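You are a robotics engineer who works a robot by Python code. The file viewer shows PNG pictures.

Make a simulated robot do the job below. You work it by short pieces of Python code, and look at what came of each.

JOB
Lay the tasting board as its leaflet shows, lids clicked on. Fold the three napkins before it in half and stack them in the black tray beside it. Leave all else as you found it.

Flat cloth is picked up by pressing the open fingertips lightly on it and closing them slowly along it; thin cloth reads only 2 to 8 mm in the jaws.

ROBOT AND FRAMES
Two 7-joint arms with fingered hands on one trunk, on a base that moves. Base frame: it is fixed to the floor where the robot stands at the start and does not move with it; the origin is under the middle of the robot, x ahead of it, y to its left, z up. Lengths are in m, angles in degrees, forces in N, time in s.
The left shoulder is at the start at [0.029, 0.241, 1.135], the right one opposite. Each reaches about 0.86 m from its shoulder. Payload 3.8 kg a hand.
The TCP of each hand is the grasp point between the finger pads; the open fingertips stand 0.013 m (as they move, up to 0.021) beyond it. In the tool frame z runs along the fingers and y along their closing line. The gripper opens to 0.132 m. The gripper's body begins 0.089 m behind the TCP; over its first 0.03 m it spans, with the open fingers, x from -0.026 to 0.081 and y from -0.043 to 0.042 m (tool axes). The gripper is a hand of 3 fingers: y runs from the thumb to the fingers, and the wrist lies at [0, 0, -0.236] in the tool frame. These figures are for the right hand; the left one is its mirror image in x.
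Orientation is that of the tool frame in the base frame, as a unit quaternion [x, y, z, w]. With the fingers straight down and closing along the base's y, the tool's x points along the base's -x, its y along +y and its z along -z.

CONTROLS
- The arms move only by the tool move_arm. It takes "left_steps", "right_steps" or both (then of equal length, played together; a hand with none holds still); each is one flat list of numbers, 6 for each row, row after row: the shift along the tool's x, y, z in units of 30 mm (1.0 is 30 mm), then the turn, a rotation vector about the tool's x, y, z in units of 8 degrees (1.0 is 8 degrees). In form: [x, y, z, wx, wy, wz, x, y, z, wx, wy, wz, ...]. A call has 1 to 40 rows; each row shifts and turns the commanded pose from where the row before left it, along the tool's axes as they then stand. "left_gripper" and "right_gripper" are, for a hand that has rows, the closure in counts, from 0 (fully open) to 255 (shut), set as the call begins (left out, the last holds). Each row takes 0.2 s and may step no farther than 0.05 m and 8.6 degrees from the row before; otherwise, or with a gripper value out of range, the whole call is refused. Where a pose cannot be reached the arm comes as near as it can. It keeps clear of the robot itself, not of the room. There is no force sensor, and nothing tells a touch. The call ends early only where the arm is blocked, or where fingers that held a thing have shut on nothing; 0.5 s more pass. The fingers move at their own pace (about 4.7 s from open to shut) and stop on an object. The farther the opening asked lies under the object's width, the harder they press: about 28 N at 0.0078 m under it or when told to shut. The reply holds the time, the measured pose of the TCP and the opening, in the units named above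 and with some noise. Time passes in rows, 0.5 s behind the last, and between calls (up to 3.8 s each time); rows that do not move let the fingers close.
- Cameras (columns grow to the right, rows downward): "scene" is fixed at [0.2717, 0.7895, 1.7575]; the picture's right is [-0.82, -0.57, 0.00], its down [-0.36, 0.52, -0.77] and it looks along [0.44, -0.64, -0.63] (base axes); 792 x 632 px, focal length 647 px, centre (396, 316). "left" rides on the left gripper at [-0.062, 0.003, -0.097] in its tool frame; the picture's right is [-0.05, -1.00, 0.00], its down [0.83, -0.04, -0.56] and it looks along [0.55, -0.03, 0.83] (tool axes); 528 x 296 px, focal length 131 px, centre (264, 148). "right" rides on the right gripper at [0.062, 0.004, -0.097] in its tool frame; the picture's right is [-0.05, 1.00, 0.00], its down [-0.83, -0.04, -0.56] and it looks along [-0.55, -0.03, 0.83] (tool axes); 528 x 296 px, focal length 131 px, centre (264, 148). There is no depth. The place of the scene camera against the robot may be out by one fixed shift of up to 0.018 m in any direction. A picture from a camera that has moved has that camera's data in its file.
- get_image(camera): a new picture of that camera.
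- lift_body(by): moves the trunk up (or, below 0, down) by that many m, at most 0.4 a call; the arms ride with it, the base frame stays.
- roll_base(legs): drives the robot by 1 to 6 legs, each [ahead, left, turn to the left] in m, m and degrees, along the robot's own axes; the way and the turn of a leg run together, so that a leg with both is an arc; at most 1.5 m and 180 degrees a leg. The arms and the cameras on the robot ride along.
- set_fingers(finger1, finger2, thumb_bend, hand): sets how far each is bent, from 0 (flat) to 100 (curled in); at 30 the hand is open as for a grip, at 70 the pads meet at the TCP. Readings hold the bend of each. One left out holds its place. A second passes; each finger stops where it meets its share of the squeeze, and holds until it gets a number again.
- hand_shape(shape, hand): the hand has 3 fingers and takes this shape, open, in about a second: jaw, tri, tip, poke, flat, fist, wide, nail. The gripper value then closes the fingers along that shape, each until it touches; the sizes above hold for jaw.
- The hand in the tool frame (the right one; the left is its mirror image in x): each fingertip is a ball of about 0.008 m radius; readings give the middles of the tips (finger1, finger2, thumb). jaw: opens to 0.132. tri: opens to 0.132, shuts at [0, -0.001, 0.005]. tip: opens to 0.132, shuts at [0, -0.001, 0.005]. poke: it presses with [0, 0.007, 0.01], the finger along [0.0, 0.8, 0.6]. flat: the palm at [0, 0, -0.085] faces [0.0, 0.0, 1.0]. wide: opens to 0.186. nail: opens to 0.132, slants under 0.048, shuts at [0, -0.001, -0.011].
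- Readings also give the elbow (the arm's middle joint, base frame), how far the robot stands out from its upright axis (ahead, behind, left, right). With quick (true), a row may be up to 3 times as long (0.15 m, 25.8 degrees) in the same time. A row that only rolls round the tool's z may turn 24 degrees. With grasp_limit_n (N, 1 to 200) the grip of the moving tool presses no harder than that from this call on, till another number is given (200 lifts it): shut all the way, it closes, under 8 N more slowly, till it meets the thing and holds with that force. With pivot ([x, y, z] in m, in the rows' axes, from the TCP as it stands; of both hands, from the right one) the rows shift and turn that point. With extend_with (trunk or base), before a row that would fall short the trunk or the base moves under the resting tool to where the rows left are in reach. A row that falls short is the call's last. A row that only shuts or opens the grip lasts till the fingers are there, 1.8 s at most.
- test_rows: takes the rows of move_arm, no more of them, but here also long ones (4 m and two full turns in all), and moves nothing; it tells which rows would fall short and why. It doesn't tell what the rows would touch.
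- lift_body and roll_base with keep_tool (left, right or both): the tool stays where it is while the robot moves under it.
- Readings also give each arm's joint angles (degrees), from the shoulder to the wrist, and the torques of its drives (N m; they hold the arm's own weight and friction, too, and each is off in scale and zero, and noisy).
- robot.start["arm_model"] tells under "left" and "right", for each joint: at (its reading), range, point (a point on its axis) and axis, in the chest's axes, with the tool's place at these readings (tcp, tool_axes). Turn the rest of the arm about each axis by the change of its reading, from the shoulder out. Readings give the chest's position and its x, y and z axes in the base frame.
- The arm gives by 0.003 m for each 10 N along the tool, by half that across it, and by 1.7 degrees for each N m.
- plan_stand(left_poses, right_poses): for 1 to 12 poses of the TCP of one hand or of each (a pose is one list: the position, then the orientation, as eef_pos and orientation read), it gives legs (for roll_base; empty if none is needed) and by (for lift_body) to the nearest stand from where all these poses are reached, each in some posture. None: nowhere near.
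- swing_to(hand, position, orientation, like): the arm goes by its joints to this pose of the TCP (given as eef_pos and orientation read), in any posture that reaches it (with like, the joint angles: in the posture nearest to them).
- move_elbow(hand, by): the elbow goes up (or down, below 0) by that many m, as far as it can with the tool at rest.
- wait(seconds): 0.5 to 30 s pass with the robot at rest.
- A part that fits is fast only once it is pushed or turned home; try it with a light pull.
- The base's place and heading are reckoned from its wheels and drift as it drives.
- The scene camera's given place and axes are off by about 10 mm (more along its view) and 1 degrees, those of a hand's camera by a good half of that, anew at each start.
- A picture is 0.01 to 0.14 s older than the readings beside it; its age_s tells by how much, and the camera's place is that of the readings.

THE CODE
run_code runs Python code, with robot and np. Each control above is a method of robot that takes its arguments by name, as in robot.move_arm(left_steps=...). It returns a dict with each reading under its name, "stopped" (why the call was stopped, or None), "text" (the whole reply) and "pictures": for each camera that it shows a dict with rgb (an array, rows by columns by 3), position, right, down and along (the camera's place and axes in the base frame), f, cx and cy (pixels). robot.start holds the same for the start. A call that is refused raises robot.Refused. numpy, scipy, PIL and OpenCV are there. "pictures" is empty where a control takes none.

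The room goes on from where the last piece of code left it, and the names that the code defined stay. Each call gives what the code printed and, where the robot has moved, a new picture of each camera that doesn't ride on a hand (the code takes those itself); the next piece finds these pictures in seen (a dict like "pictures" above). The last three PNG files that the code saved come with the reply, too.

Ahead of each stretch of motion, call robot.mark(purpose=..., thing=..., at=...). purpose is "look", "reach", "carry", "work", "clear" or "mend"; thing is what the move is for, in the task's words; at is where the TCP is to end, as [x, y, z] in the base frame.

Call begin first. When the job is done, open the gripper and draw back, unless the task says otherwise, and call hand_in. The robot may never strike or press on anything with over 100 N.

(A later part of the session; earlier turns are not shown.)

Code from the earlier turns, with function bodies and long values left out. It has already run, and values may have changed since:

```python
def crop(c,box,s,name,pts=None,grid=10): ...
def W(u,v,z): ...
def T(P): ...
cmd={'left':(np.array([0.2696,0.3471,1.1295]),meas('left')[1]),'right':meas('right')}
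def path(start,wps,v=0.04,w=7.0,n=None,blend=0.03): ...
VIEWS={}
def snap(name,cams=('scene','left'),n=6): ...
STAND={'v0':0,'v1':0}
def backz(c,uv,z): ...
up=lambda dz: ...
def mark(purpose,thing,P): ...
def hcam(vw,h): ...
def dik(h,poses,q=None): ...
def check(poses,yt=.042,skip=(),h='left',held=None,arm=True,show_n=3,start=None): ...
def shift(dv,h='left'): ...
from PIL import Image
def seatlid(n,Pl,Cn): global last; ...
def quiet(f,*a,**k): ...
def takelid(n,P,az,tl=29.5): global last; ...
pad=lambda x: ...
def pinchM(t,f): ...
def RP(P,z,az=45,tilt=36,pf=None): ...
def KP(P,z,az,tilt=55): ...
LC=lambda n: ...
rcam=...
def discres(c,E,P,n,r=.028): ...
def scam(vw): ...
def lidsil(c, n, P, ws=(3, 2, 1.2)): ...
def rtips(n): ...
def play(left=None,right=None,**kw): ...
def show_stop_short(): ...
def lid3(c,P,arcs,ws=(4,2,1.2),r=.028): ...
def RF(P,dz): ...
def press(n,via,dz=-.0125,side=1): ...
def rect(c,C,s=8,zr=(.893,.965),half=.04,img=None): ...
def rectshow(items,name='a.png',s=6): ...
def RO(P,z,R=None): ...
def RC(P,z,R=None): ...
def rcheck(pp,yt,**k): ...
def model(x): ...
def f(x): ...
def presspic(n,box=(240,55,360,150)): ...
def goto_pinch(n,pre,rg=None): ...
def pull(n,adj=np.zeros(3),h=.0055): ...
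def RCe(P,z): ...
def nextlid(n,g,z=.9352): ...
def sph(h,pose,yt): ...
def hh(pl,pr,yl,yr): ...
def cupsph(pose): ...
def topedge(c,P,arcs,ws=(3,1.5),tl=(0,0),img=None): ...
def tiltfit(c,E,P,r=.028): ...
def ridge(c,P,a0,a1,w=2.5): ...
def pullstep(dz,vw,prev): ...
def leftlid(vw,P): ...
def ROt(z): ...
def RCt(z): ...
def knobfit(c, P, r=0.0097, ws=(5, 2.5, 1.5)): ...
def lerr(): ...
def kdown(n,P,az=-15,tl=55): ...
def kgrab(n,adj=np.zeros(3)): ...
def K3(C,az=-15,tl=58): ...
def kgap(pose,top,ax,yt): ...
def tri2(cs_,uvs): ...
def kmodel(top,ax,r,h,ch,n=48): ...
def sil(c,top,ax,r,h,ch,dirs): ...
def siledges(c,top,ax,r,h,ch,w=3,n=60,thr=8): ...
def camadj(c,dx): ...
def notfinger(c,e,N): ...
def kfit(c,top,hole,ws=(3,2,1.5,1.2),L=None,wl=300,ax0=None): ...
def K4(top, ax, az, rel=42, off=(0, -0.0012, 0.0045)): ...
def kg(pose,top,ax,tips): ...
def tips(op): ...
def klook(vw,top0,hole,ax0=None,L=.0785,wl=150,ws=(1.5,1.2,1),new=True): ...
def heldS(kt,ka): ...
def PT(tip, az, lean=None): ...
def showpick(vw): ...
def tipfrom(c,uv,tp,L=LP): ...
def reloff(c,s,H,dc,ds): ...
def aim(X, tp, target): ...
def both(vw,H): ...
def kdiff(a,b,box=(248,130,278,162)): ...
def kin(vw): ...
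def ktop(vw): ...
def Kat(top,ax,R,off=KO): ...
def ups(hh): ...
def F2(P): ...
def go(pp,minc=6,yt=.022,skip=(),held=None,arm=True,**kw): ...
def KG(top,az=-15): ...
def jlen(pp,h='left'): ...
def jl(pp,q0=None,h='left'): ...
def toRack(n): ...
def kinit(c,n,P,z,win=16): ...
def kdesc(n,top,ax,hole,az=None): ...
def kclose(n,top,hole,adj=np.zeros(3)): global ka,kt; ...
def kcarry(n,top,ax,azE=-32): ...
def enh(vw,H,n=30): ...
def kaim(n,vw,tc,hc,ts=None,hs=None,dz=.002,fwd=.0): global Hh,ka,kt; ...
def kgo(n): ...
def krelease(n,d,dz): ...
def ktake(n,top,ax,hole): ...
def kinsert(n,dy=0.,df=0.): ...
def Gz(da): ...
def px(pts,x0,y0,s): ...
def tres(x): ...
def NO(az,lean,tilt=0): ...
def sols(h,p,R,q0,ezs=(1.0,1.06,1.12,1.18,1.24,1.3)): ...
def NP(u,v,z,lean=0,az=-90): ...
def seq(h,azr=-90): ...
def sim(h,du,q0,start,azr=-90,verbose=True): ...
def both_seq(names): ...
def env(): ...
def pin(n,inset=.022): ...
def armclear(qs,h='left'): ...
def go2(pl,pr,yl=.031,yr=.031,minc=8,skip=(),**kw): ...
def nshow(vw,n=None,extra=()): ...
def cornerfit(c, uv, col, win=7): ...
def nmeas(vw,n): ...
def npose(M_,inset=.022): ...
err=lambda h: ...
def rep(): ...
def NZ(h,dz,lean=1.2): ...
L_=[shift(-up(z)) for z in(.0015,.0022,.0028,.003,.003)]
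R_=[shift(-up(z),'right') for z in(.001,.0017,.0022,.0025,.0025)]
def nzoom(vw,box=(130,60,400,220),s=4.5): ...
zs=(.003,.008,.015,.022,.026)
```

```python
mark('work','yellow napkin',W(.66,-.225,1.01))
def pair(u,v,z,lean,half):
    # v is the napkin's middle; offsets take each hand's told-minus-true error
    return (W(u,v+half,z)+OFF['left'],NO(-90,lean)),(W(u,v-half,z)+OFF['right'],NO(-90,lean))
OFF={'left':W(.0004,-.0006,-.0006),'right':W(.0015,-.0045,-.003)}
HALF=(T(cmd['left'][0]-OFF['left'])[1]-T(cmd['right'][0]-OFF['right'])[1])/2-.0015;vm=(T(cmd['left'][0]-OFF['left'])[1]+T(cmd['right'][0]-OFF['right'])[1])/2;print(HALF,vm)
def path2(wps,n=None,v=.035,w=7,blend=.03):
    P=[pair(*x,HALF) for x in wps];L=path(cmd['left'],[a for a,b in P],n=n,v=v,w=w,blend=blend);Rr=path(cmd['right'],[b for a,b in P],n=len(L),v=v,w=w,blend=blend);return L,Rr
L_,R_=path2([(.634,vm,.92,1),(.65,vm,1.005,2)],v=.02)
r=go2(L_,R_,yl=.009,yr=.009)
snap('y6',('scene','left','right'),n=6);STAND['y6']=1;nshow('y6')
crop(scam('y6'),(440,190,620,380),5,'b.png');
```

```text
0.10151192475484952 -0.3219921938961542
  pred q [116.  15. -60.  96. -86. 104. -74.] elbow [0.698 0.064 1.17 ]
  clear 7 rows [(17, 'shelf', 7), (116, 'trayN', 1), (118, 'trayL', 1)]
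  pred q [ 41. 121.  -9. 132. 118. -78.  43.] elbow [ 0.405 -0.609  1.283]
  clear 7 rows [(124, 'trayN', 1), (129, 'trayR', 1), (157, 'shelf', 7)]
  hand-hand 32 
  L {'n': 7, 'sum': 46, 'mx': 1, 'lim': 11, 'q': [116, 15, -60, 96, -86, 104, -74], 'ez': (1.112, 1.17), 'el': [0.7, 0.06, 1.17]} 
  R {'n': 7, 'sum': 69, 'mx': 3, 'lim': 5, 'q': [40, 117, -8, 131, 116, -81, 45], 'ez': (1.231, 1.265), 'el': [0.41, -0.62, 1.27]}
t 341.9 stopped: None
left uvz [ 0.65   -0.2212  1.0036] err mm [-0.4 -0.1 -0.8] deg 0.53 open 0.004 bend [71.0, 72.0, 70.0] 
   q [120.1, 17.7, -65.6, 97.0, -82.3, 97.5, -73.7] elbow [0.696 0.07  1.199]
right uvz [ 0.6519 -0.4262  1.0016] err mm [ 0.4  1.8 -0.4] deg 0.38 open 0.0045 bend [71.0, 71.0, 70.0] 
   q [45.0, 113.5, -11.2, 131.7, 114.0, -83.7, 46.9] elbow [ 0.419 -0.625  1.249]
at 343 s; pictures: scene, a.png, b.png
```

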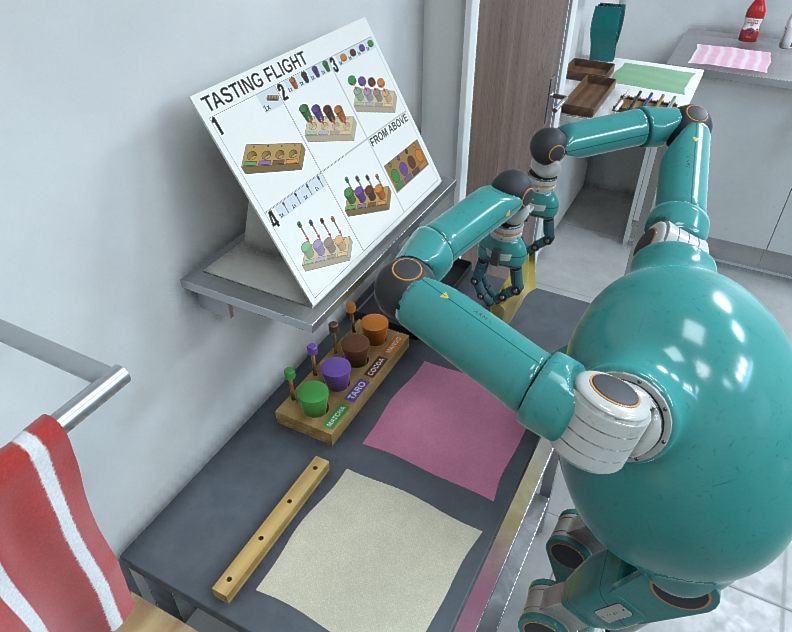

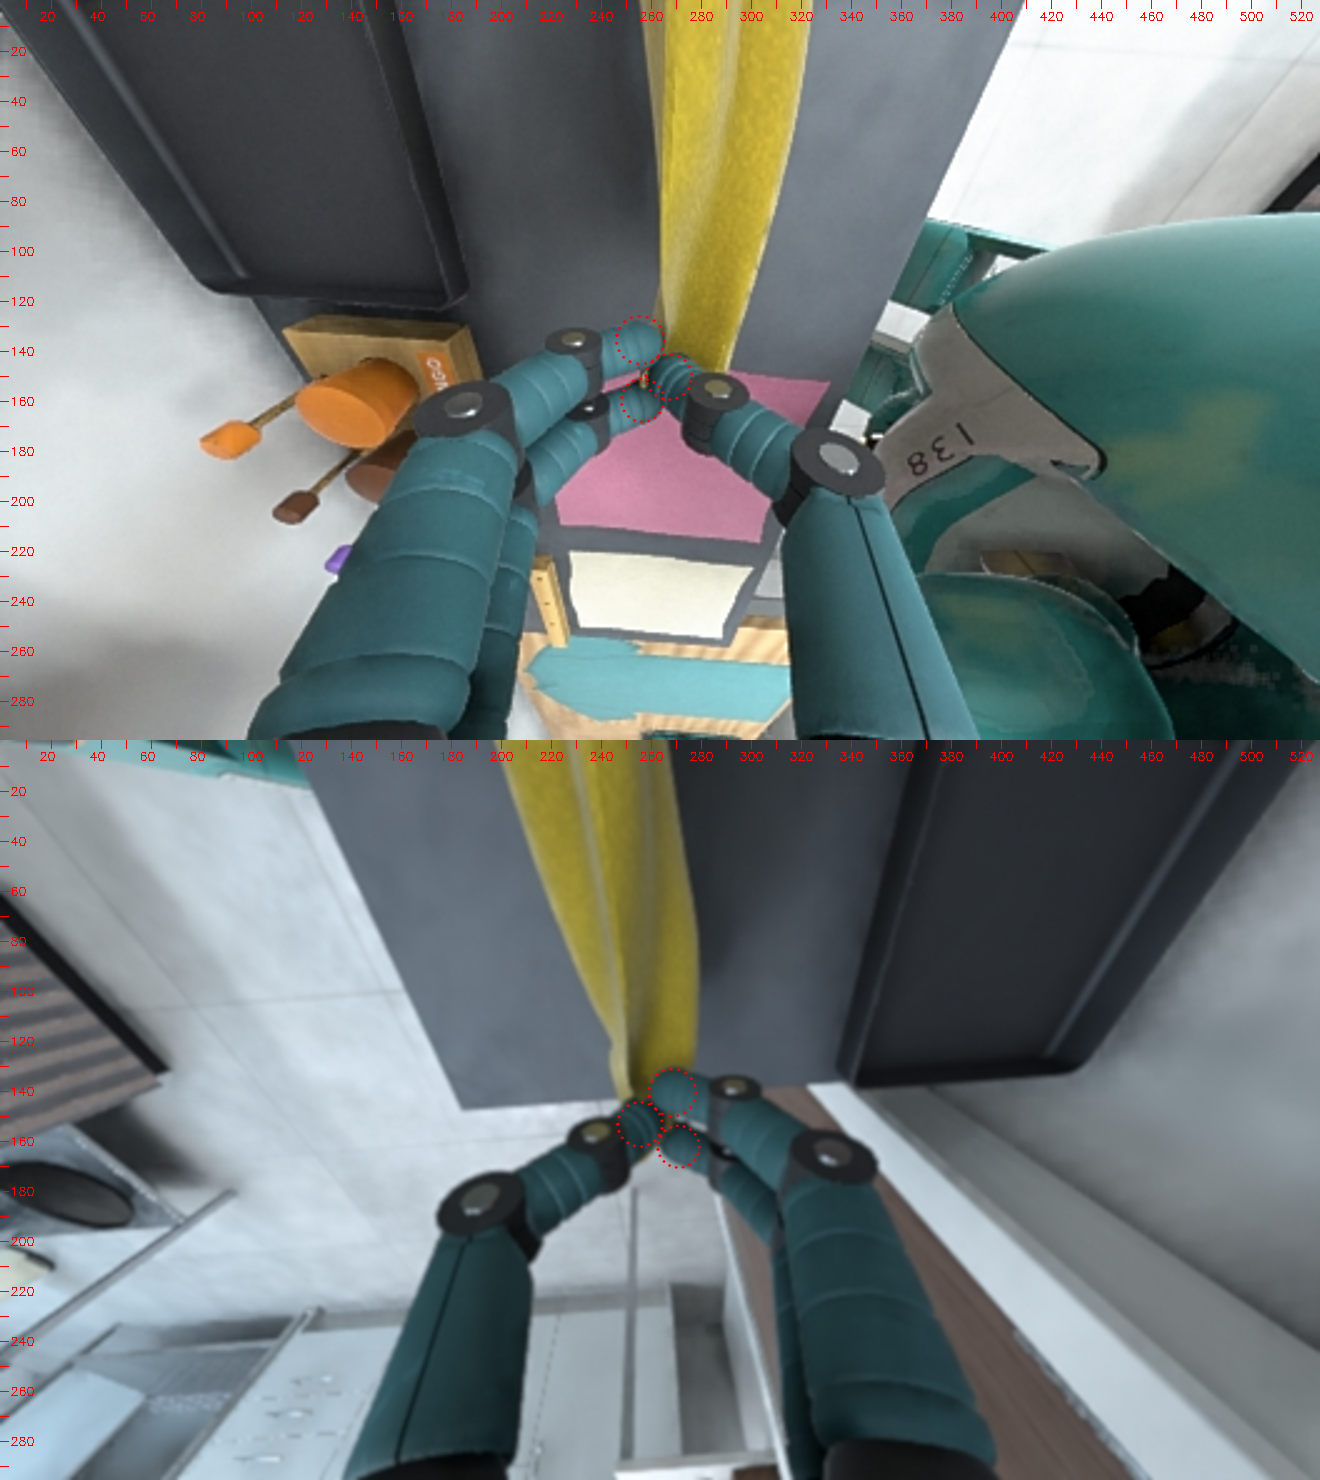

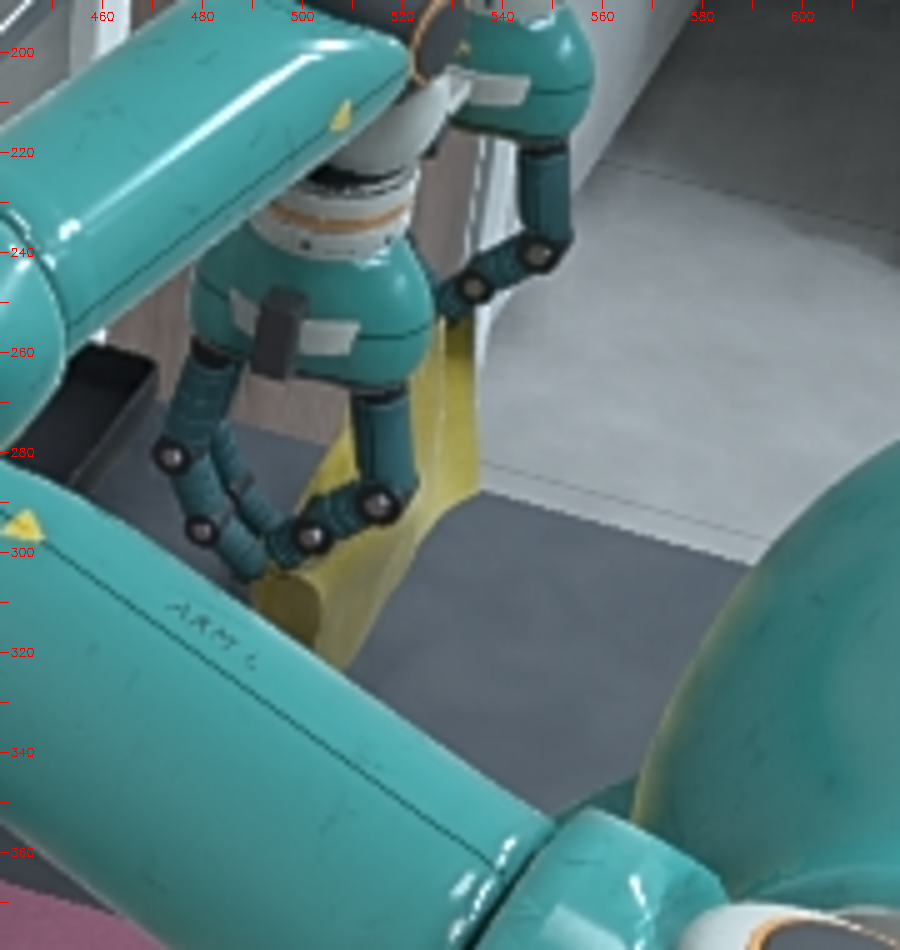

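```python
s=scam('y6')
for uv in[(535.5,287),(529,290),(522,298),(516,311),(508,323),(503,312),(490,310),(500,290),(509,276),(534,255)]:
    print(uv,[T(backz(s,np.array([uv],float),z)[0]).round(3).tolist() for z in(.875,.92,.97)])
c=hcam('y6','left');rc=rcam('y6')
for cc,uvs in((c,[(291,146),(306,100),(318,40),(325,0),(264,100),(258,0)]),(rc,[(245,120),(225,65),(203,0),(278,125),(278,90),(268,0)])):
    for uv in uvs:print(uv,[T(backz(cc,np.array([uv],float),z)[0]).round(3).tolist() for z in(.875,.94,.98)])
crop(s,(480,240,550,335),11,'b.png')
Image.fromarray(np.hstack([crop(VIEWS['y6']['left'],(230,0,340,180),6,'a.png'),crop(VIEWS['y6']['right'],(190,0,300,180),6,'a.png')])).save('a.png')
```

```text
(535.5, 287) [[0.631, -0.48, 0.875], [0.617, -0.417, 0.92], [0.601, -0.347, 0.97]]
(529, 290) [[0.641, -0.462, 0.875], [0.626, -0.399, 0.92], [0.609, -0.33, 0.97]]
(522, 298) [[0.645, -0.425, 0.875], [0.63, -0.364, 0.92], [0.613, -0.297, 0.97]]
(516, 311) [[0.641, -0.372, 0.875], [0.626, -0.314, 0.92], [0.609, -0.25, 0.97]]
(508, 323) [[0.642, -0.324, 0.875], [0.627, -0.268, 0.92], [0.61, -0.207, 0.97]]
(503, 312) [[0.665, -0.355, 0.875], [0.649, -0.298, 0.92], [0.631, -0.235, 0.97]]
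(490, 310) [[0.693, -0.349, 0.875], [0.676, -0.292, 0.92], [0.656, -0.229, 0.97]]
(500, 290) [[0.7, -0.431, 0.875], [0.682, -0.37, 0.92], [0.662, -0.303, 0.97]]
(509, 276) [[0.701, -0.495, 0.875], [0.683, -0.431, 0.92], [0.663, -0.359, 0.97]]
(534, 255) [[0.677, -0.611, 0.875], [0.66, -0.541, 0.92], [0.642, -0.463, 0.97]]
(291, 146) [[0.595, -0.148, 0.875], [0.61, -0.189, 0.94], [0.62, -0.213, 0.98]]
(306, 100) [[0.586, -0.238, 0.875], [0.604, -0.252, 0.94], [0.615, -0.26, 0.98]]
(318, 40) [[0.587, -0.313, 0.875], [0.605, -0.305, 0.94], [0.616, -0.3, 0.98]]
(325, 0) [[0.589, -0.349, 0.875], [0.606, -0.33, 0.94], [0.617, -0.319, 0.98]]
(264, 100) [[0.654, -0.233, 0.875], [0.652, -0.249, 0.94], [0.651, -0.258, 0.98]]
(258, 0) [[0.667, -0.345, 0.875], [0.661, -0.328, 0.94], [0.658, -0.317, 0.98]]
(245, 120) [[0.62, -0.445, 0.875], [0.628, -0.418, 0.94], [0.633, -0.402, 0.98]]
(225, 65) [[0.603, -0.36, 0.875], [0.616, -0.359, 0.94], [0.624, -0.358, 0.98]]
(203, 0) [[0.592, -0.296, 0.875], [0.608, -0.313, 0.94], [0.618, -0.324, 0.98]]
(278, 125) [[0.679, -0.459, 0.875], [0.67, -0.429, 0.94], [0.665, -0.41, 0.98]]
(278, 90) [[0.679, -0.398, 0.875], [0.67, -0.386, 0.94], [0.664, -0.378, 0.98]]
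(268, 0) [[0.666, -0.299, 0.875], [0.661, -0.315, 0.94], [0.658, -0.325, 0.98]]
at 343 s; pictures: b.png, a.png
```

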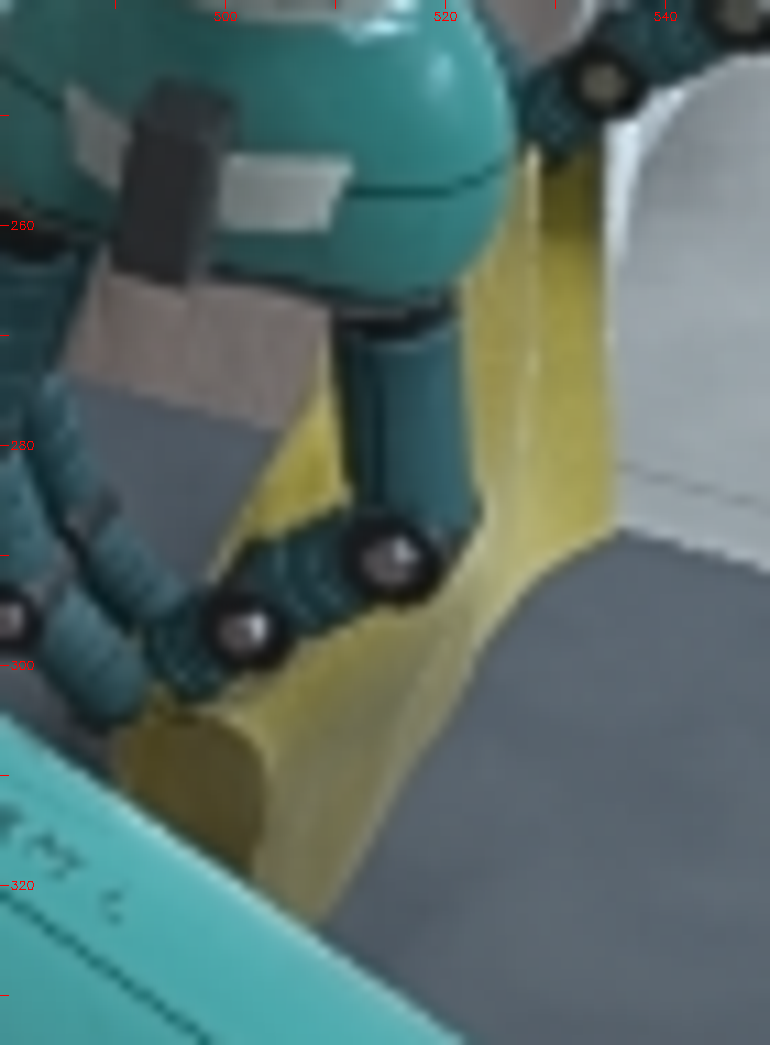

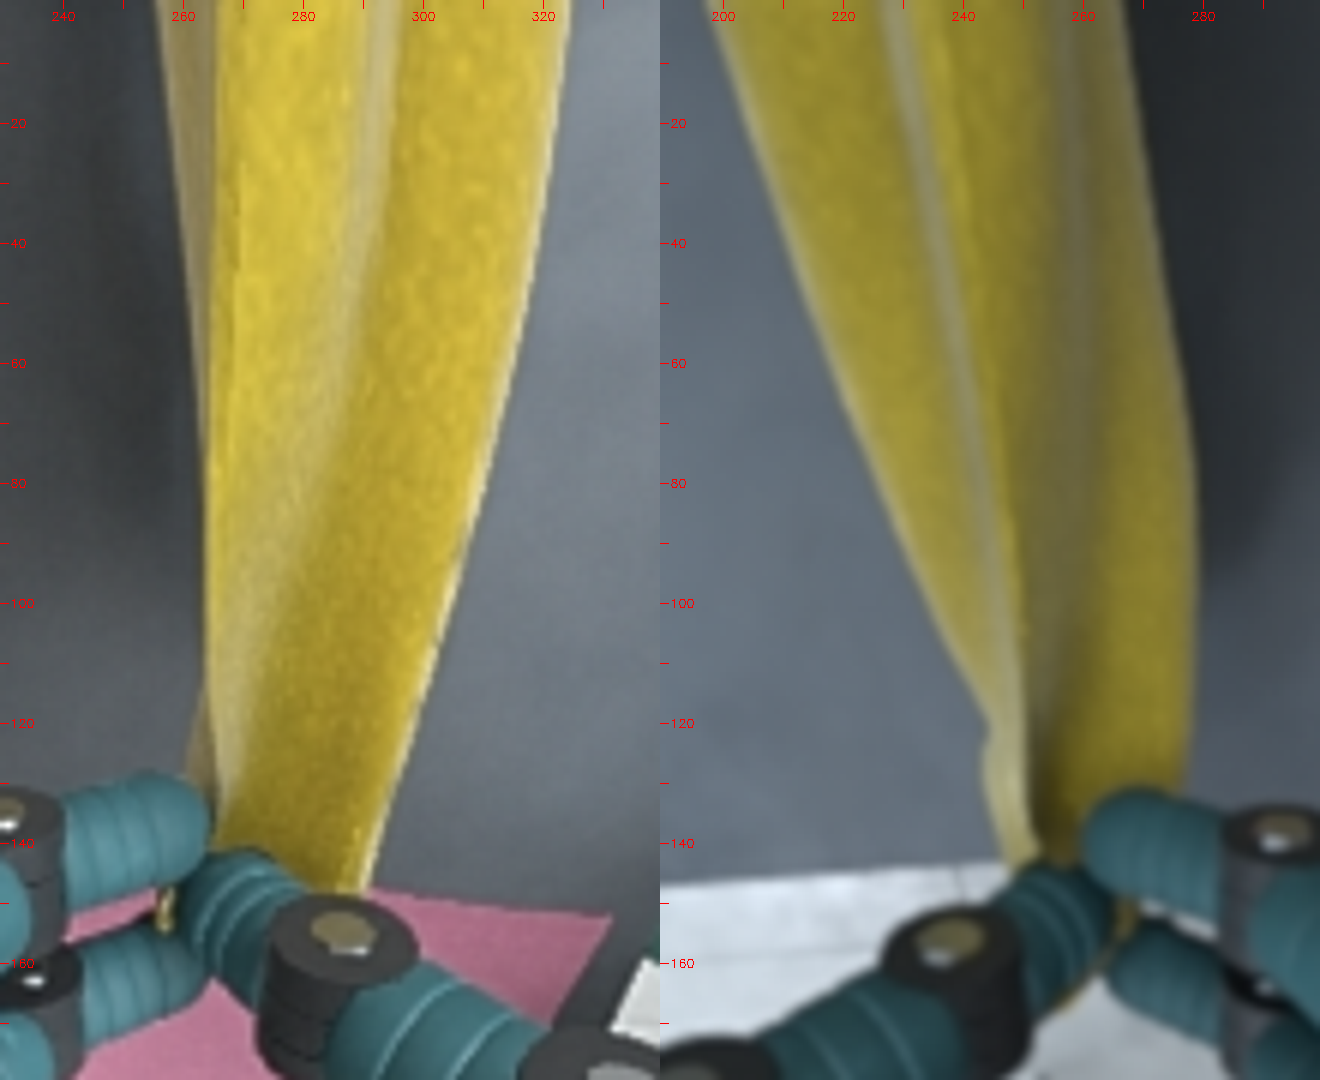

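```python
VT=-.335
wps=[(.72,VT+.004,.975,17),(.80,VT,.962,28),(.87,VT,.952,35),(.915,VT,.925,40),(.932,VT,.902,42)]
L_,R_=path2(wps,v=.022)
go2(L_,R_,yl=.009,yr=.009,dry=True)
for (q,J),p_ in zip(dik('left',L_),L_):print(T(p_[0]).round(3),q.round(0),T(J[3]).round(3),T(J[5]).round(3),armclear([(q,J)]))
for ln in(35,42,50):
  for y_ in(.009,.018):
    a,b=pair(.932,VT,.902,ln,HALF);print(ln,y_);check([a],yt=(y_,)*3,start=a,arm=False,show_n=3);S,rr=sph('left',a,(y_,)*3);print('   lowest',(S[:,2]-rr).min().round(4))
```

```text
pred q [ 115.   11.  -89.   68. -126.   73.  -88.] elbow [0.694 0.046 1.145]
  clear 16 rows [(9, 'shelf', 1), (9, 'trayF', 16), (24, 'trayL', 16)]
  pred q [ 52.  74. -29. 108.  50. -64.  46.] elbow [ 0.525 -0.609  1.056]
  clear 16 rows [(13, 'trayF', 16), (20, 'trayR', 16), (32, 'wall', 16)]
  hand-hand 32 
  L {'n': 16, 'sum': 148, 'mx': 4, 'lim': 17, 'q': [115, 11, -89, 68, -126, 73, -88], 'ez': (1.145, 1.199), 'el': [0.69, 0.05, 1.14]} 
  R {'n': 16, 'sum': 194, 'mx': 5, 'lim': 12, 'q': [52, 74, -29, 107, 50, -64, 45], 'ez': (1.053, 1.249), 'el': [0.53, -0.61, 1.05]}
[ 0.659 -0.222  1.001] [120.  18. -66.  96. -84.  97. -75.] [0.695 0.07  1.199] [ 0.643 -0.222  1.236] 7
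[ 0.676 -0.224  0.994] [120.  18. -68.  96. -87.  96. -75.] [0.695 0.069 1.199] [ 0.645 -0.224  1.228] 7
[ 0.695 -0.227  0.985] [121.  17. -70.  96. -91.  95. -76.] [0.695 0.068 1.199] [ 0.648 -0.227  1.217] 8
[ 0.715 -0.229  0.978] [121.  17. -72.  95. -95.  94. -77.] [0.695 0.067 1.198] [ 0.652 -0.229  1.206] 8
[ 0.735 -0.231  0.973] [121.  17. -74.  94. -99.  93. -78.] [0.695 0.066 1.197] [ 0.659 -0.231  1.196] 8
[ 0.756 -0.232  0.969] [ 121.   17.  -76.   92. -102.   92.  -79.] [0.695 0.066 1.196] [ 0.668 -0.232  1.188] 8
[ 0.777 -0.233  0.965] [ 121.   17.  -77.   90. -105.   90.  -80.] [0.695 0.065 1.195] [ 0.678 -0.233  1.18 ] 8
[ 0.797 -0.234  0.962] [ 121.   17.  -79.   88. -108.   89.  -82.] [0.695 0.065 1.193] [ 0.689 -0.234  1.172] 9
[ 0.818 -0.234  0.959] [ 120.   17.  -80.   86. -110.   87.  -83.] [0.695 0.064 1.19 ] [ 0.701 -0.234  1.164] 9
[ 0.839 -0.234  0.956] [ 120.   16.  -82.   84. -113.   85.  -85.] [0.695 0.063 1.187] [ 0.715 -0.234  1.156] 10
[ 0.86  -0.234  0.952] [ 120.   16.  -83.   81. -115.   83.  -86.] [0.695 0.061 1.184] [ 0.728 -0.234  1.148] 11
[ 0.88  -0.234  0.945] [ 119.   15.  -84.   78. -117.   81.  -87.] [0.695 0.059 1.178] [ 0.741 -0.234  1.136] 12
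[ 0.898 -0.234  0.935] [ 118.   14.  -86.   75. -120.   79.  -88.] [0.695 0.055 1.17 ] [ 0.752 -0.234  1.121] 17
[ 0.915 -0.234  0.923] [ 117.   13.  -87.   72. -122.   76.  -88.] [0.695 0.051 1.16 ] [ 0.763 -0.234  1.104] 23
[ 0.927 -0.234  0.909] [ 115.   12.  -89.   69. -124.   74.  -88.] [0.694 0.048 1.15 ] [ 0.771 -0.234  1.087] 30
[ 0.932 -0.234  0.901] [ 115.   11.  -89.   68. -126.   73.  -88.] [0.694 0.046 1.145] [ 0.774 -0.234  1.077] 35
35 0.009
  clear 1 rows [(8, 'trayF', 1), (23, 'trayL', 1), (28, 'wall', 1)]
   lowest 0.8836
35 0.018
  clear 1 rows [(6, 'trayF', 1), (21, 'wall', 1), (25, 'trayL', 1)]
   lowest 0.8785
42 0.009
  clear 1 rows [(9, 'trayF', 1), (24, 'trayL', 1), (29, 'wall', 1)]
   lowest 0.8832
42 0.018
  clear 1 rows [(8, 'trayF', 1), (22, 'wall', 1), (25, 'trayL', 1)]
   lowest 0.8771
50 0.009
  clear 1 rows [(10, 'trayF', 1), (24, 'trayL', 1), (29, 'wall', 1)]
   lowest 0.8828
50 0.018
  clear 1 rows [(10, 'trayF', 1), (24, 'wall', 1), (26, 'trayL', 1)]
   lowest 0.8759
at 343 s; pictures: none, as the robot has not moved
```

```python
L_,R_=path2(wps[:3],v=.024)
mark('carry','yellow napkin',pair(*wps[-1],HALF)[0][0])
r=go2(L_,R_,yl=.009,yr=.009,minc=6)
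TR=[np.array([W(u,v,.896) for u,v in[(.794,x) for x in np.linspace(-.481,-.189,30)]+[(.96,x) for x in np.linspace(-.481,-.189,30)]+[(x,-.189) for x in np.linspace(.794,.96,18)]+[(x,-.481) for x in np.linspace(.794,.96,18)]])]
snap('y7',('scene','left','right'),n=6);STAND['y7']=1;nshow('y7',extra=TR)
crop(scam('y7'),(340,200,520,380),5,'b.png');
```

```text
pred q [ 119.   16.  -83.   79. -116.   82.  -87.] elbow [0.695 0.06  1.182]
  clear 12 rows [(9, 'shelf', 1), (48, 'trayN', 9), (55, 'trayL', 12)]
  pred q [ 52.  84. -24. 117.  65. -73.  47.] elbow [ 0.502 -0.628  1.107]
  clear 12 rows [(48, 'trayN', 9), (53, 'trayR', 12), (91, 'trayF', 12)]
  hand-hand 32 
  L {'n': 12, 'sum': 101, 'mx': 4, 'lim': 17, 'q': [119, 16, -83, 79, -116, 82, -87], 'ez': (1.182, 1.199), 'el': [0.7, 0.06, 1.18]} 
  R {'n': 12, 'sum': 143, 'mx': 5, 'lim': 12, 'q': [53, 84, -24, 116, 64, -73, 47], 'ez': (1.103, 1.249), 'el': [0.5, -0.63, 1.1]}
t 345.9 stopped: None
left uvz [ 0.8698 -0.2343  0.9515] err mm [-0.6 -0.2  0.1] deg 0.47 open 0.004 bend [71.0, 72.0, 70.0] 
   q [119.7, 15.6, -83.9, 79.7, -115.9, 82.1, -86.2] elbow [0.695 0.059 1.184]
right uvz [ 0.8727 -0.4384  0.9488] err mm [ 1.2  2.6 -0.2] deg 0.27 open 0.002 bend [71.0, 71.0, 72.0] 
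   q [52.9, 83.0, -24.1, 116.4, 64.2, -72.8, 46.4] elbow [ 0.506 -0.625  1.101]
at 347 s; pictures: scene, a.png, b.png
```

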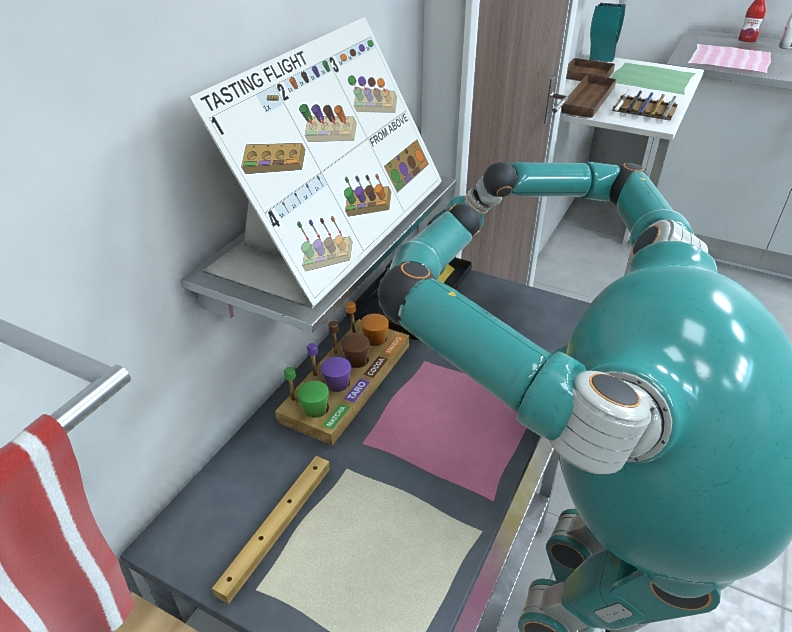

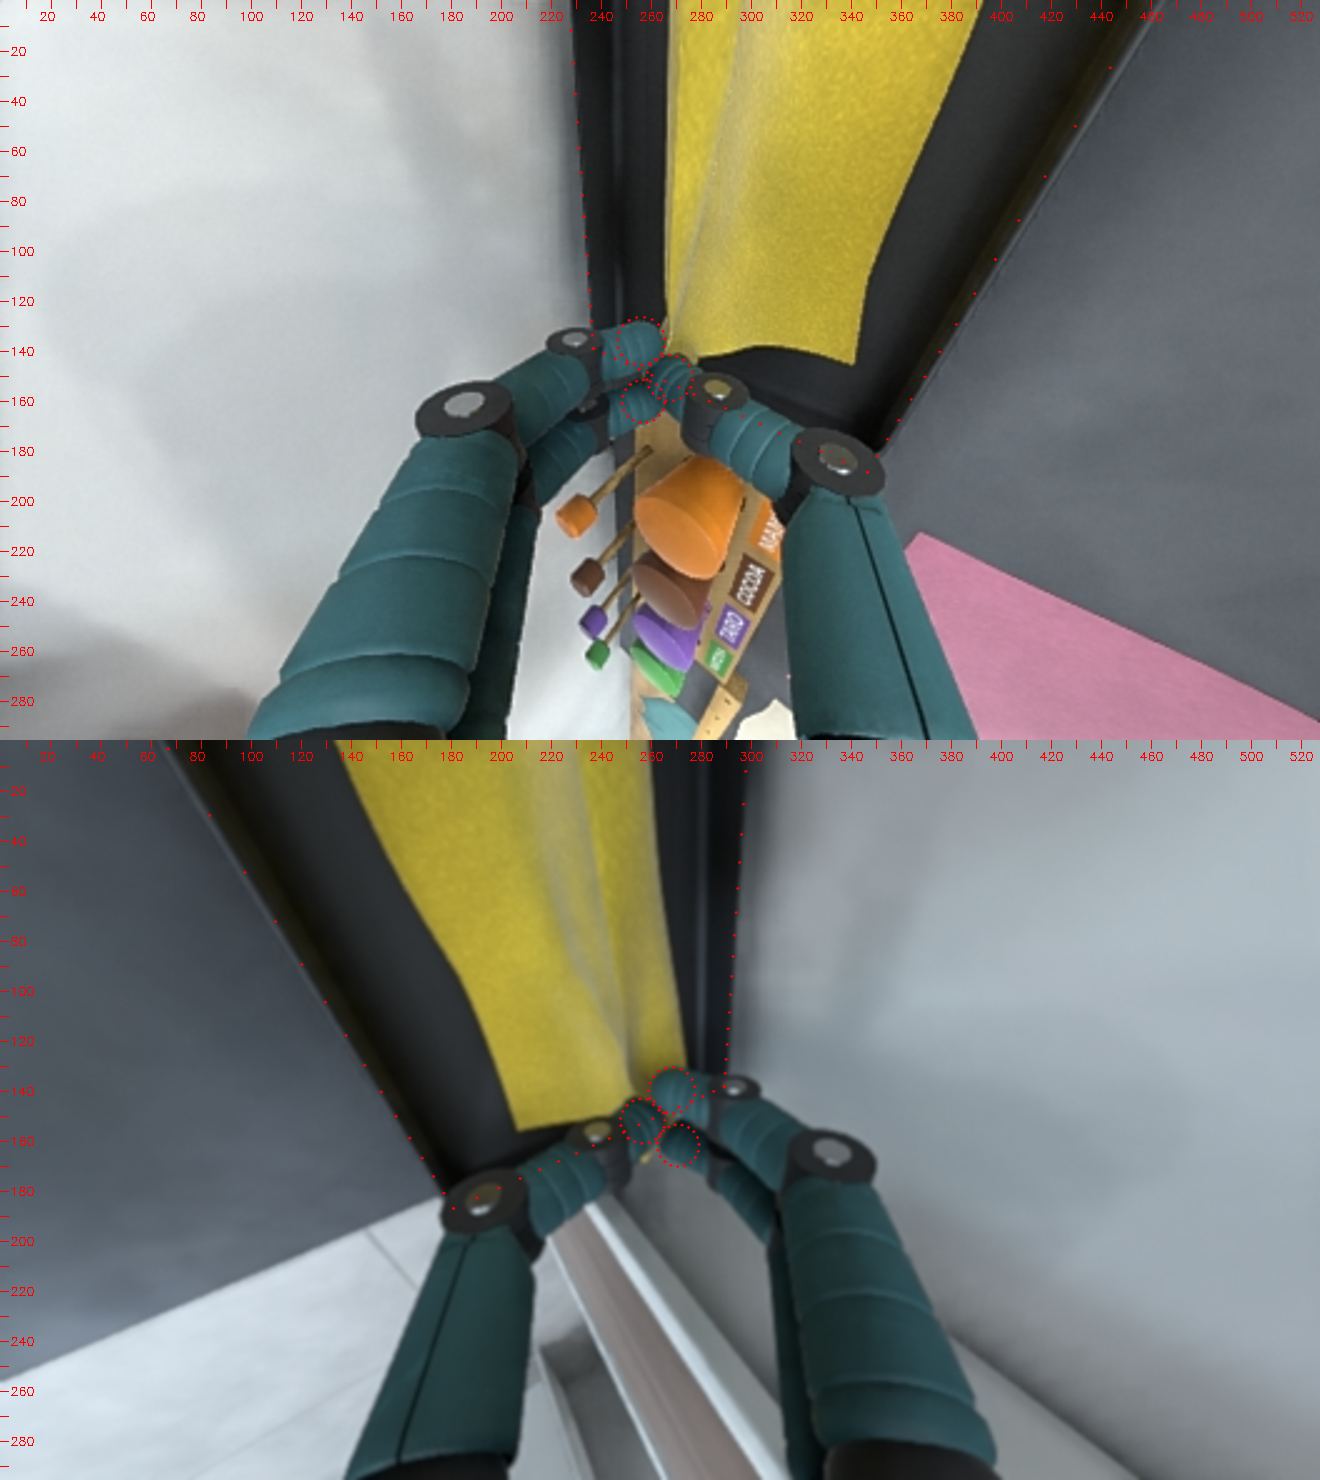

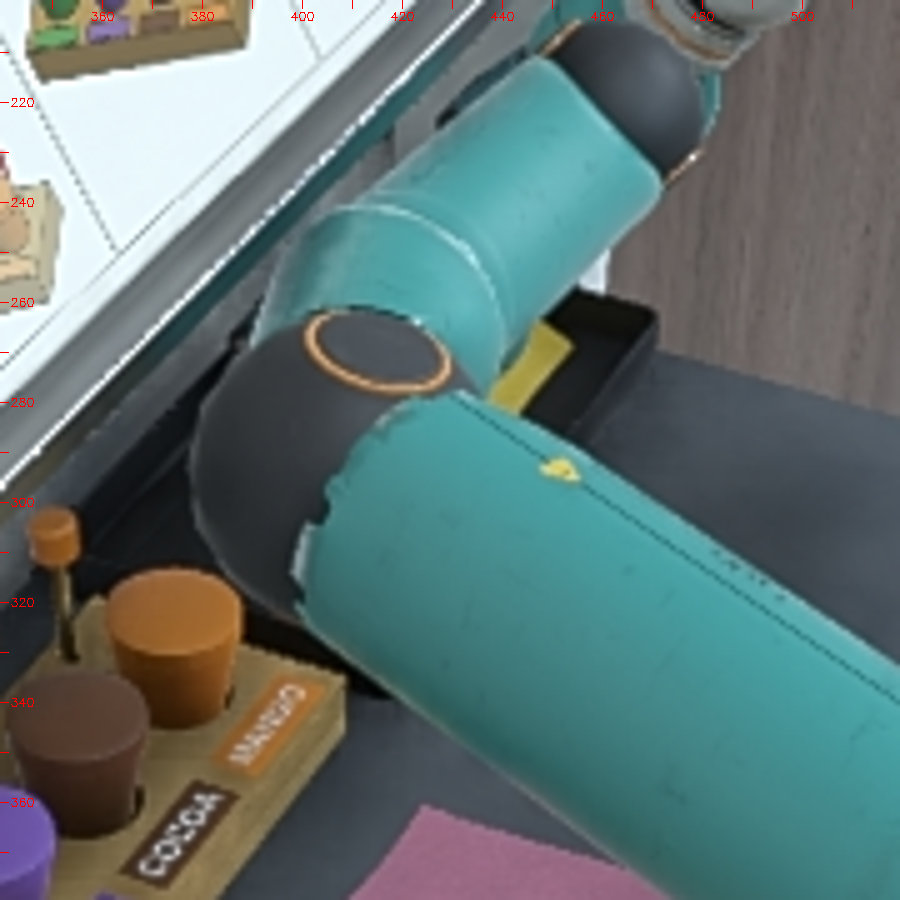

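```python
c=hcam('y7','left');rc=rcam('y7');s=scam('y7')
for cc,uvs in((c,[(341,145.3),(347,112),(366,60),(392,0),(305,137.5)]),(rc,[(206.5,156),(186,100),(160,50),(136,0)]),(s,[(454,268.5),(448,264)])):
    for uv in uvs:print(uv,[T(backz(cc,np.array([uv],float),z)[0]).round(3).tolist() for z in(.872,.88)])
print(tri2([rc,s],[np.array([206.5,156.]),np.array([454,268.5])])[1],T(tri2([rc,s],[np.array([206.5,156.]),np.array([454,268.5])])[0]))
Image.fromarray(np.hstack([crop(VIEWS['y7']['left'],(240,0,400,190),4.5,'a.png',grid=20),crop(VIEWS['y7']['right'],(130,0,290,190),4.5,'a.png',grid=20)])).save('a.png')
```

```text
(341, 145.3) [[0.815, -0.224, 0.872], [0.815, -0.228, 0.88]]
(347, 112) [[0.822, -0.261, 0.872], [0.822, -0.263, 0.88]]
(366, 60) [[0.824, -0.305, 0.872], [0.824, -0.304, 0.88]]
(392, 0) [[0.823, -0.339, 0.872], [0.823, -0.337, 0.88]]
(305, 137.5) [[0.857, -0.219, 0.872], [0.855, -0.223, 0.88]]
(206.5, 156) [[0.832, -0.471, 0.872], [0.831, -0.466, 0.88]]
(186, 100) [[0.832, -0.399, 0.872], [0.832, -0.397, 0.88]]
(160, 50) [[0.827, -0.358, 0.872], [0.827, -0.359, 0.88]]
(136, 0) [[0.825, -0.33, 0.872], [0.824, -0.332, 0.88]]
(454, 268.5) [[0.832, -0.467, 0.872], [0.828, -0.456, 0.88]]
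(448, 264) [[0.853, -0.479, 0.872], [0.849, -0.468, 0.88]]
[array([ 0.5, -0.6]), array([ 0.4, -0.1])] [ 0.8329 -0.4721  0.8693]
at 347 s; pictures: a.png
```

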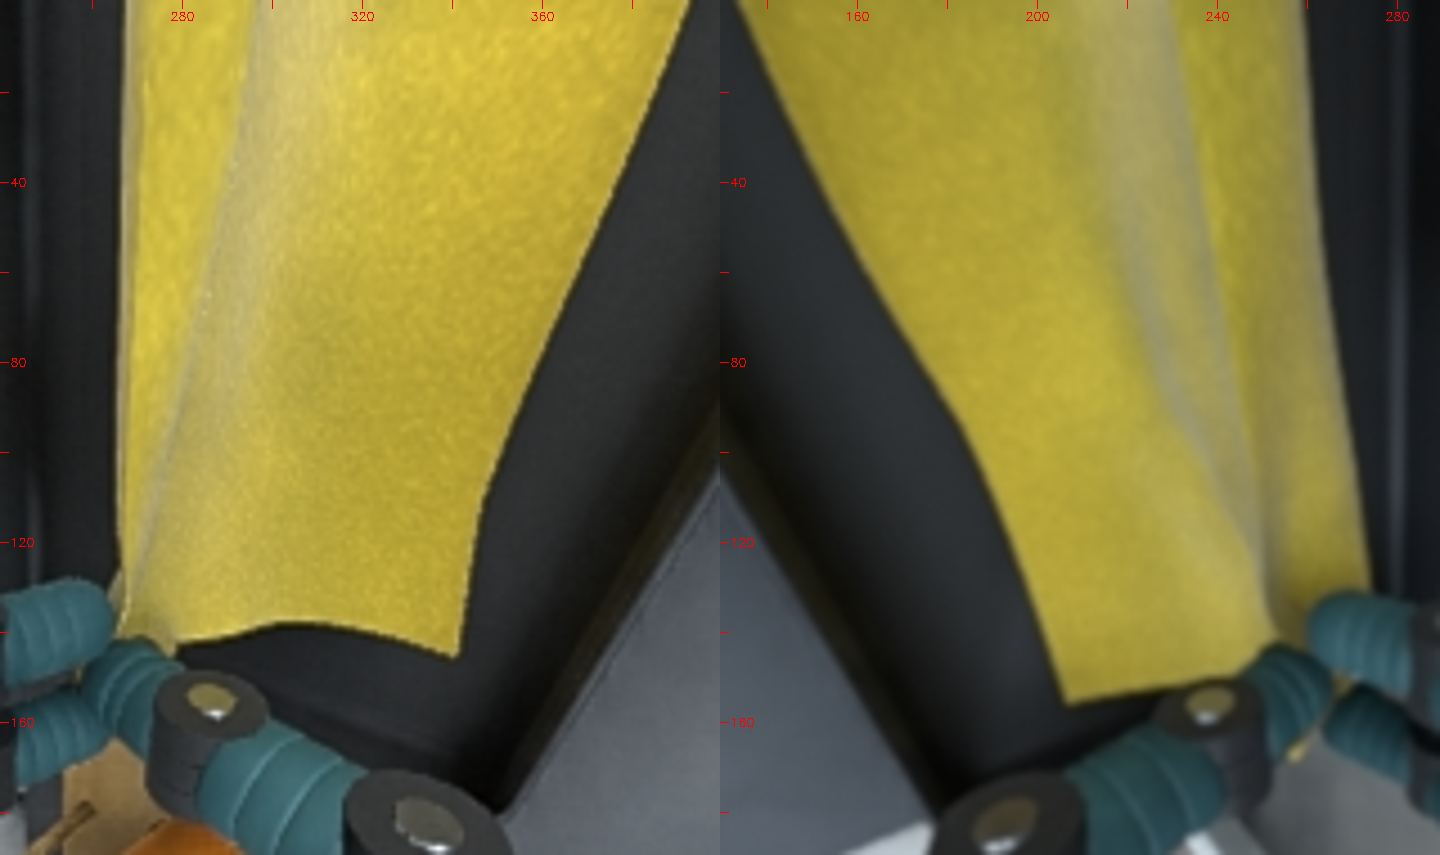

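```python
L_,R_=path2([(.908,VT,.928,39),(.934,VT,.900,42)],v=.016)
r=go2(L_,R_,yl=.009,yr=.009,minc=5)
snap('y8',('left','right'),n=4);STAND['y8']=1
mark('clear','yellow napkin',cmd['left'][0]+up(.04))
r=go2([cmd['left']]*3,[cmd['right']]*3,yl=.018,yr=.018,minc=4,lg=220,rg=220)
snap('y9',('scene','left','right'),n=6);STAND['y9']=1
def ncmp(vs,box=(110,0,420,230),s=2.3):
    Image.fromarray(np.vstack([np.hstack([crop(VIEWS[v][h],box,s,'a.png',grid=20) for h in('left','right')]) for v in vs])).save('a.png')
ncmp(['y8','y9'])
```

```text
pred q [ 115.   11.  -90.   67. -125.   72.  -88.] elbow [0.693 0.045 1.144]
  clear 7 rows [(6, 'trayF', 7), (13, 'shelf', 1), (23, 'trayL', 7)]
  pred q [ 52.  74. -29. 107.  50. -64.  45.] elbow [ 0.526 -0.608  1.054]
  clear 7 rows [(10, 'trayF', 7), (19, 'trayR', 7), (30, 'wall', 7)]
  hand-hand 32 
  L {'n': 7, 'sum': 49, 'mx': 2, 'lim': 32, 'q': [115, 11, -90, 67, -125, 72, -88], 'ez': (1.144, 1.181), 'el': [0.69, 0.04, 1.14]} 
  R {'n': 7, 'sum': 52, 'mx': 2, 'lim': 27, 'q': [53, 73, -30, 106, 50, -63, 45], 'ez': (1.051, 1.099), 'el': [0.53, -0.61, 1.05]}
t 353.1 stopped: None
left uvz [ 0.9335 -0.2346  0.8999] err mm [-0.9 -0.5  0.5] deg 0.22 open 0.004 bend [71.0, 72.0, 70.0] 
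   q [114.8, 11.1, -90.1, 67.8, -125.4, 72.2, -87.9] elbow [0.693 0.044 1.145]
right uvz [ 0.9365 -0.4383  0.8966] err mm [ 1.   2.7 -0.4] deg 0.38 open 0.002 bend [71.0, 71.0, 72.0] 
   q [52.8, 72.6, -29.4, 106.1, 49.8, -63.8, 44.4] elbow [ 0.531 -0.605  1.049]
  pred q [ 115.   11.  -90.   67. -125.   72.  -88.] elbow [0.693 0.044 1.145]
  clear 3 rows [(5, 'trayF', 1), (20, 'wall', 1), (25, 'trayL', 1)]
  pred q [ 52.  74. -29. 107.  50. -64.  45.] elbow [ 0.526 -0.607  1.053]
  clear 3 rows [(8, 'trayF', 1), (22, 'trayR', 1), (24, 'wall', 1)]
  hand-hand 32 
  L {'n': 3, 'sum': 1, 'mx': 0, 'lim': 34, 'q': [115, 11, -90, 67, -125, 72, -88], 'ez': (1.145, 1.145), 'el': [0.69, 0.04, 1.14]} 
  R {'n': 3, 'sum': 1, 'mx': 0, 'lim': 37, 'q': [52, 73, -29, 106, 50, -64, 44], 'ez': (1.05, 1.05), 'el': [0.53, -0.61, 1.05]}
t 355.3 stopped: None
left uvz [ 0.9343 -0.2334  0.9002] err mm [-0.1  0.7  0.8] deg 0.30 open 0.0195 bend [65.0, 65.0, 64.0] 
   q [114.8, 11.2, -90.2, 67.9, -125.4, 72.3, -87.9] elbow [0.693 0.045 1.146]
right uvz [ 0.936  -0.4386  0.8969] err mm [ 0.5  2.4 -0.1] deg 0.28 open 0.018 bend [65.0, 65.0, 64.0] 
   q [52.7, 72.6, -29.3, 106.2, 49.7, -63.8, 44.6] elbow [ 0.53  -0.605  1.049]
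at 355 s; pictures: scene, a.png
```

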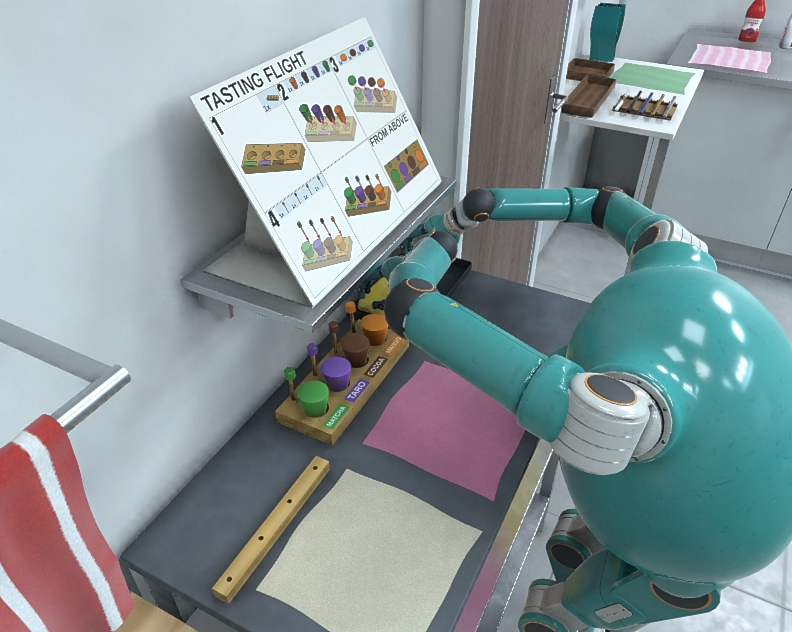

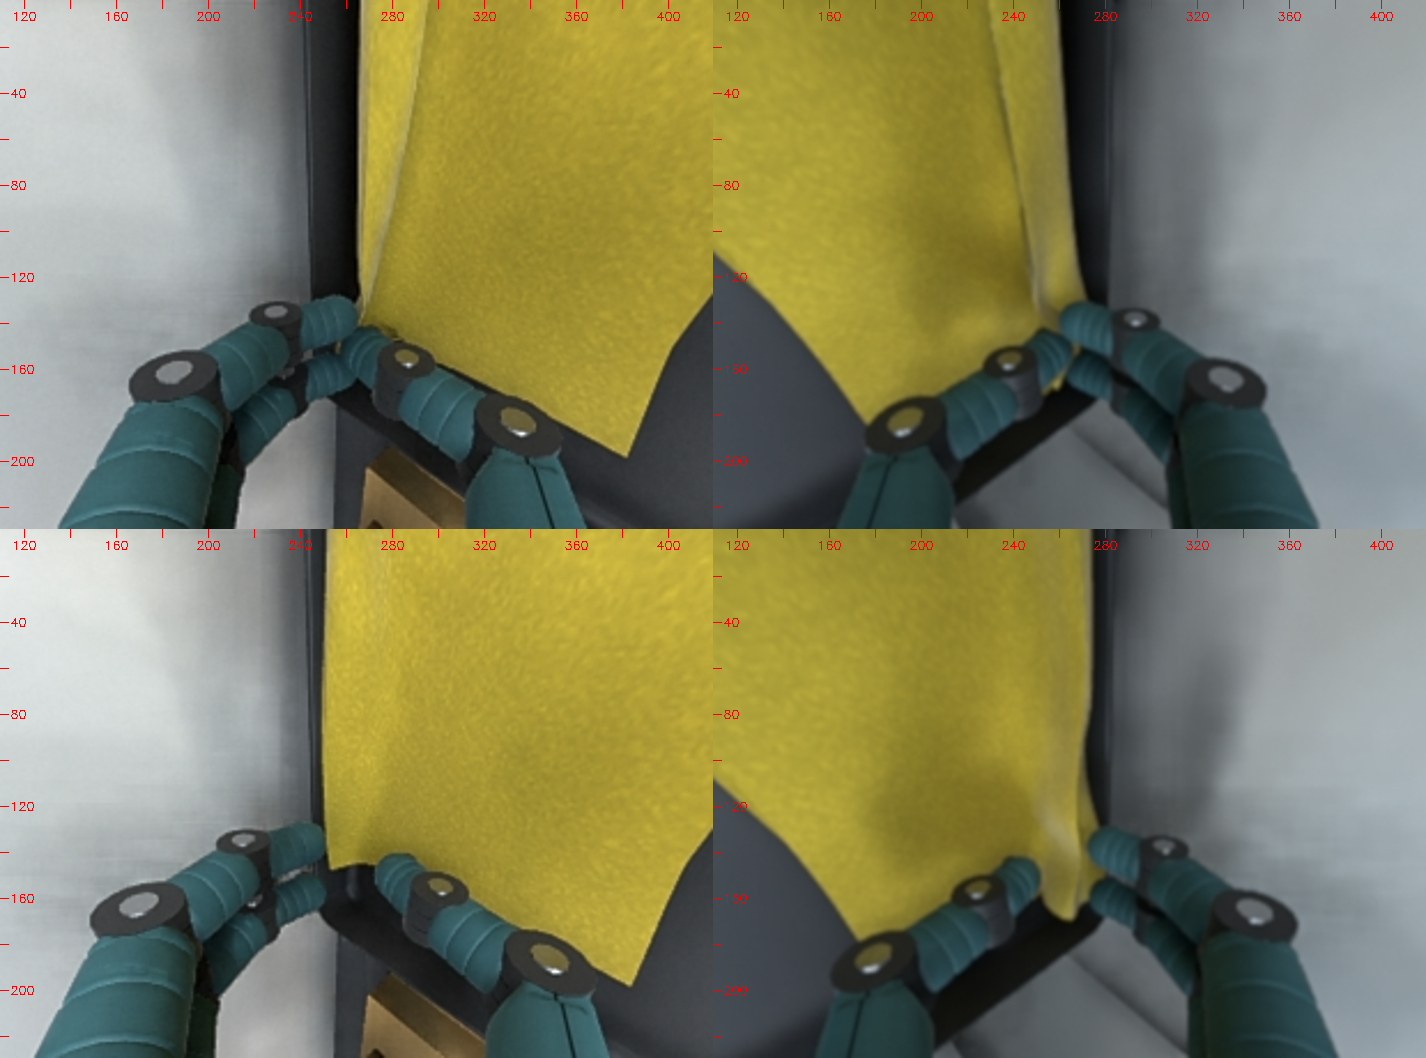

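```python
L_,R_=path2([(.922,VT,.93,40),(.86,VT,.957,34)],v=.022,blend=.02)
r=go2(L_,R_,yl=.018,yr=.018,minc=4)
snap('y10',('scene','left','right'),n=6);STAND['y10']=1;nshow('y10',extra=TR)
```

```text
pred q [ 120.   16.  -83.   81. -114.   83.  -86.] elbow [0.695 0.061 1.188]
  clear 7 rows [(9, 'trayF', 1), (10, 'shelf', 7), (22, 'wall', 1)]
  pred q [ 52.  86. -22. 119.  67. -74.  47.] elbow [ 0.497 -0.629  1.112]
  clear 7 rows [(12, 'trayF', 1), (23, 'trayR', 1), (25, 'wall', 1)]
  hand-hand 32 
  L {'n': 7, 'sum': 56, 'mx': 2, 'lim': 31, 'q': [120, 16, -83, 81, -114, 83, -86], 'ez': (1.15, 1.188), 'el': [0.69, 0.06, 1.19]} 
  R {'n': 7, 'sum': 63, 'mx': 2, 'lim': 26, 'q': [52, 85, -23, 118, 66, -74, 47], 'ez': (1.055, 1.109), 'el': [0.5, -0.63, 1.11]}
t 357.2 stopped: None
left uvz [ 0.8594 -0.2331  0.9555] err mm [-1.   1.  -0.9] deg 0.26 open 0.0192 bend [65.0, 65.0, 64.0] 
   q [120.5, 16.2, -83.5, 81.4, -114.0, 82.8, -85.9] elbow [0.695 0.062 1.189]
right uvz [ 0.8623 -0.4383  0.9541] err mm [0.8 2.7 0.1] deg 0.26 open 0.018 bend [65.0, 65.0, 64.0] 
   q [52.0, 84.0, -22.3, 117.9, 65.6, -74.4, 47.1] elbow [ 0.502 -0.628  1.105]
at 357 s; pictures: scene, a.png
```

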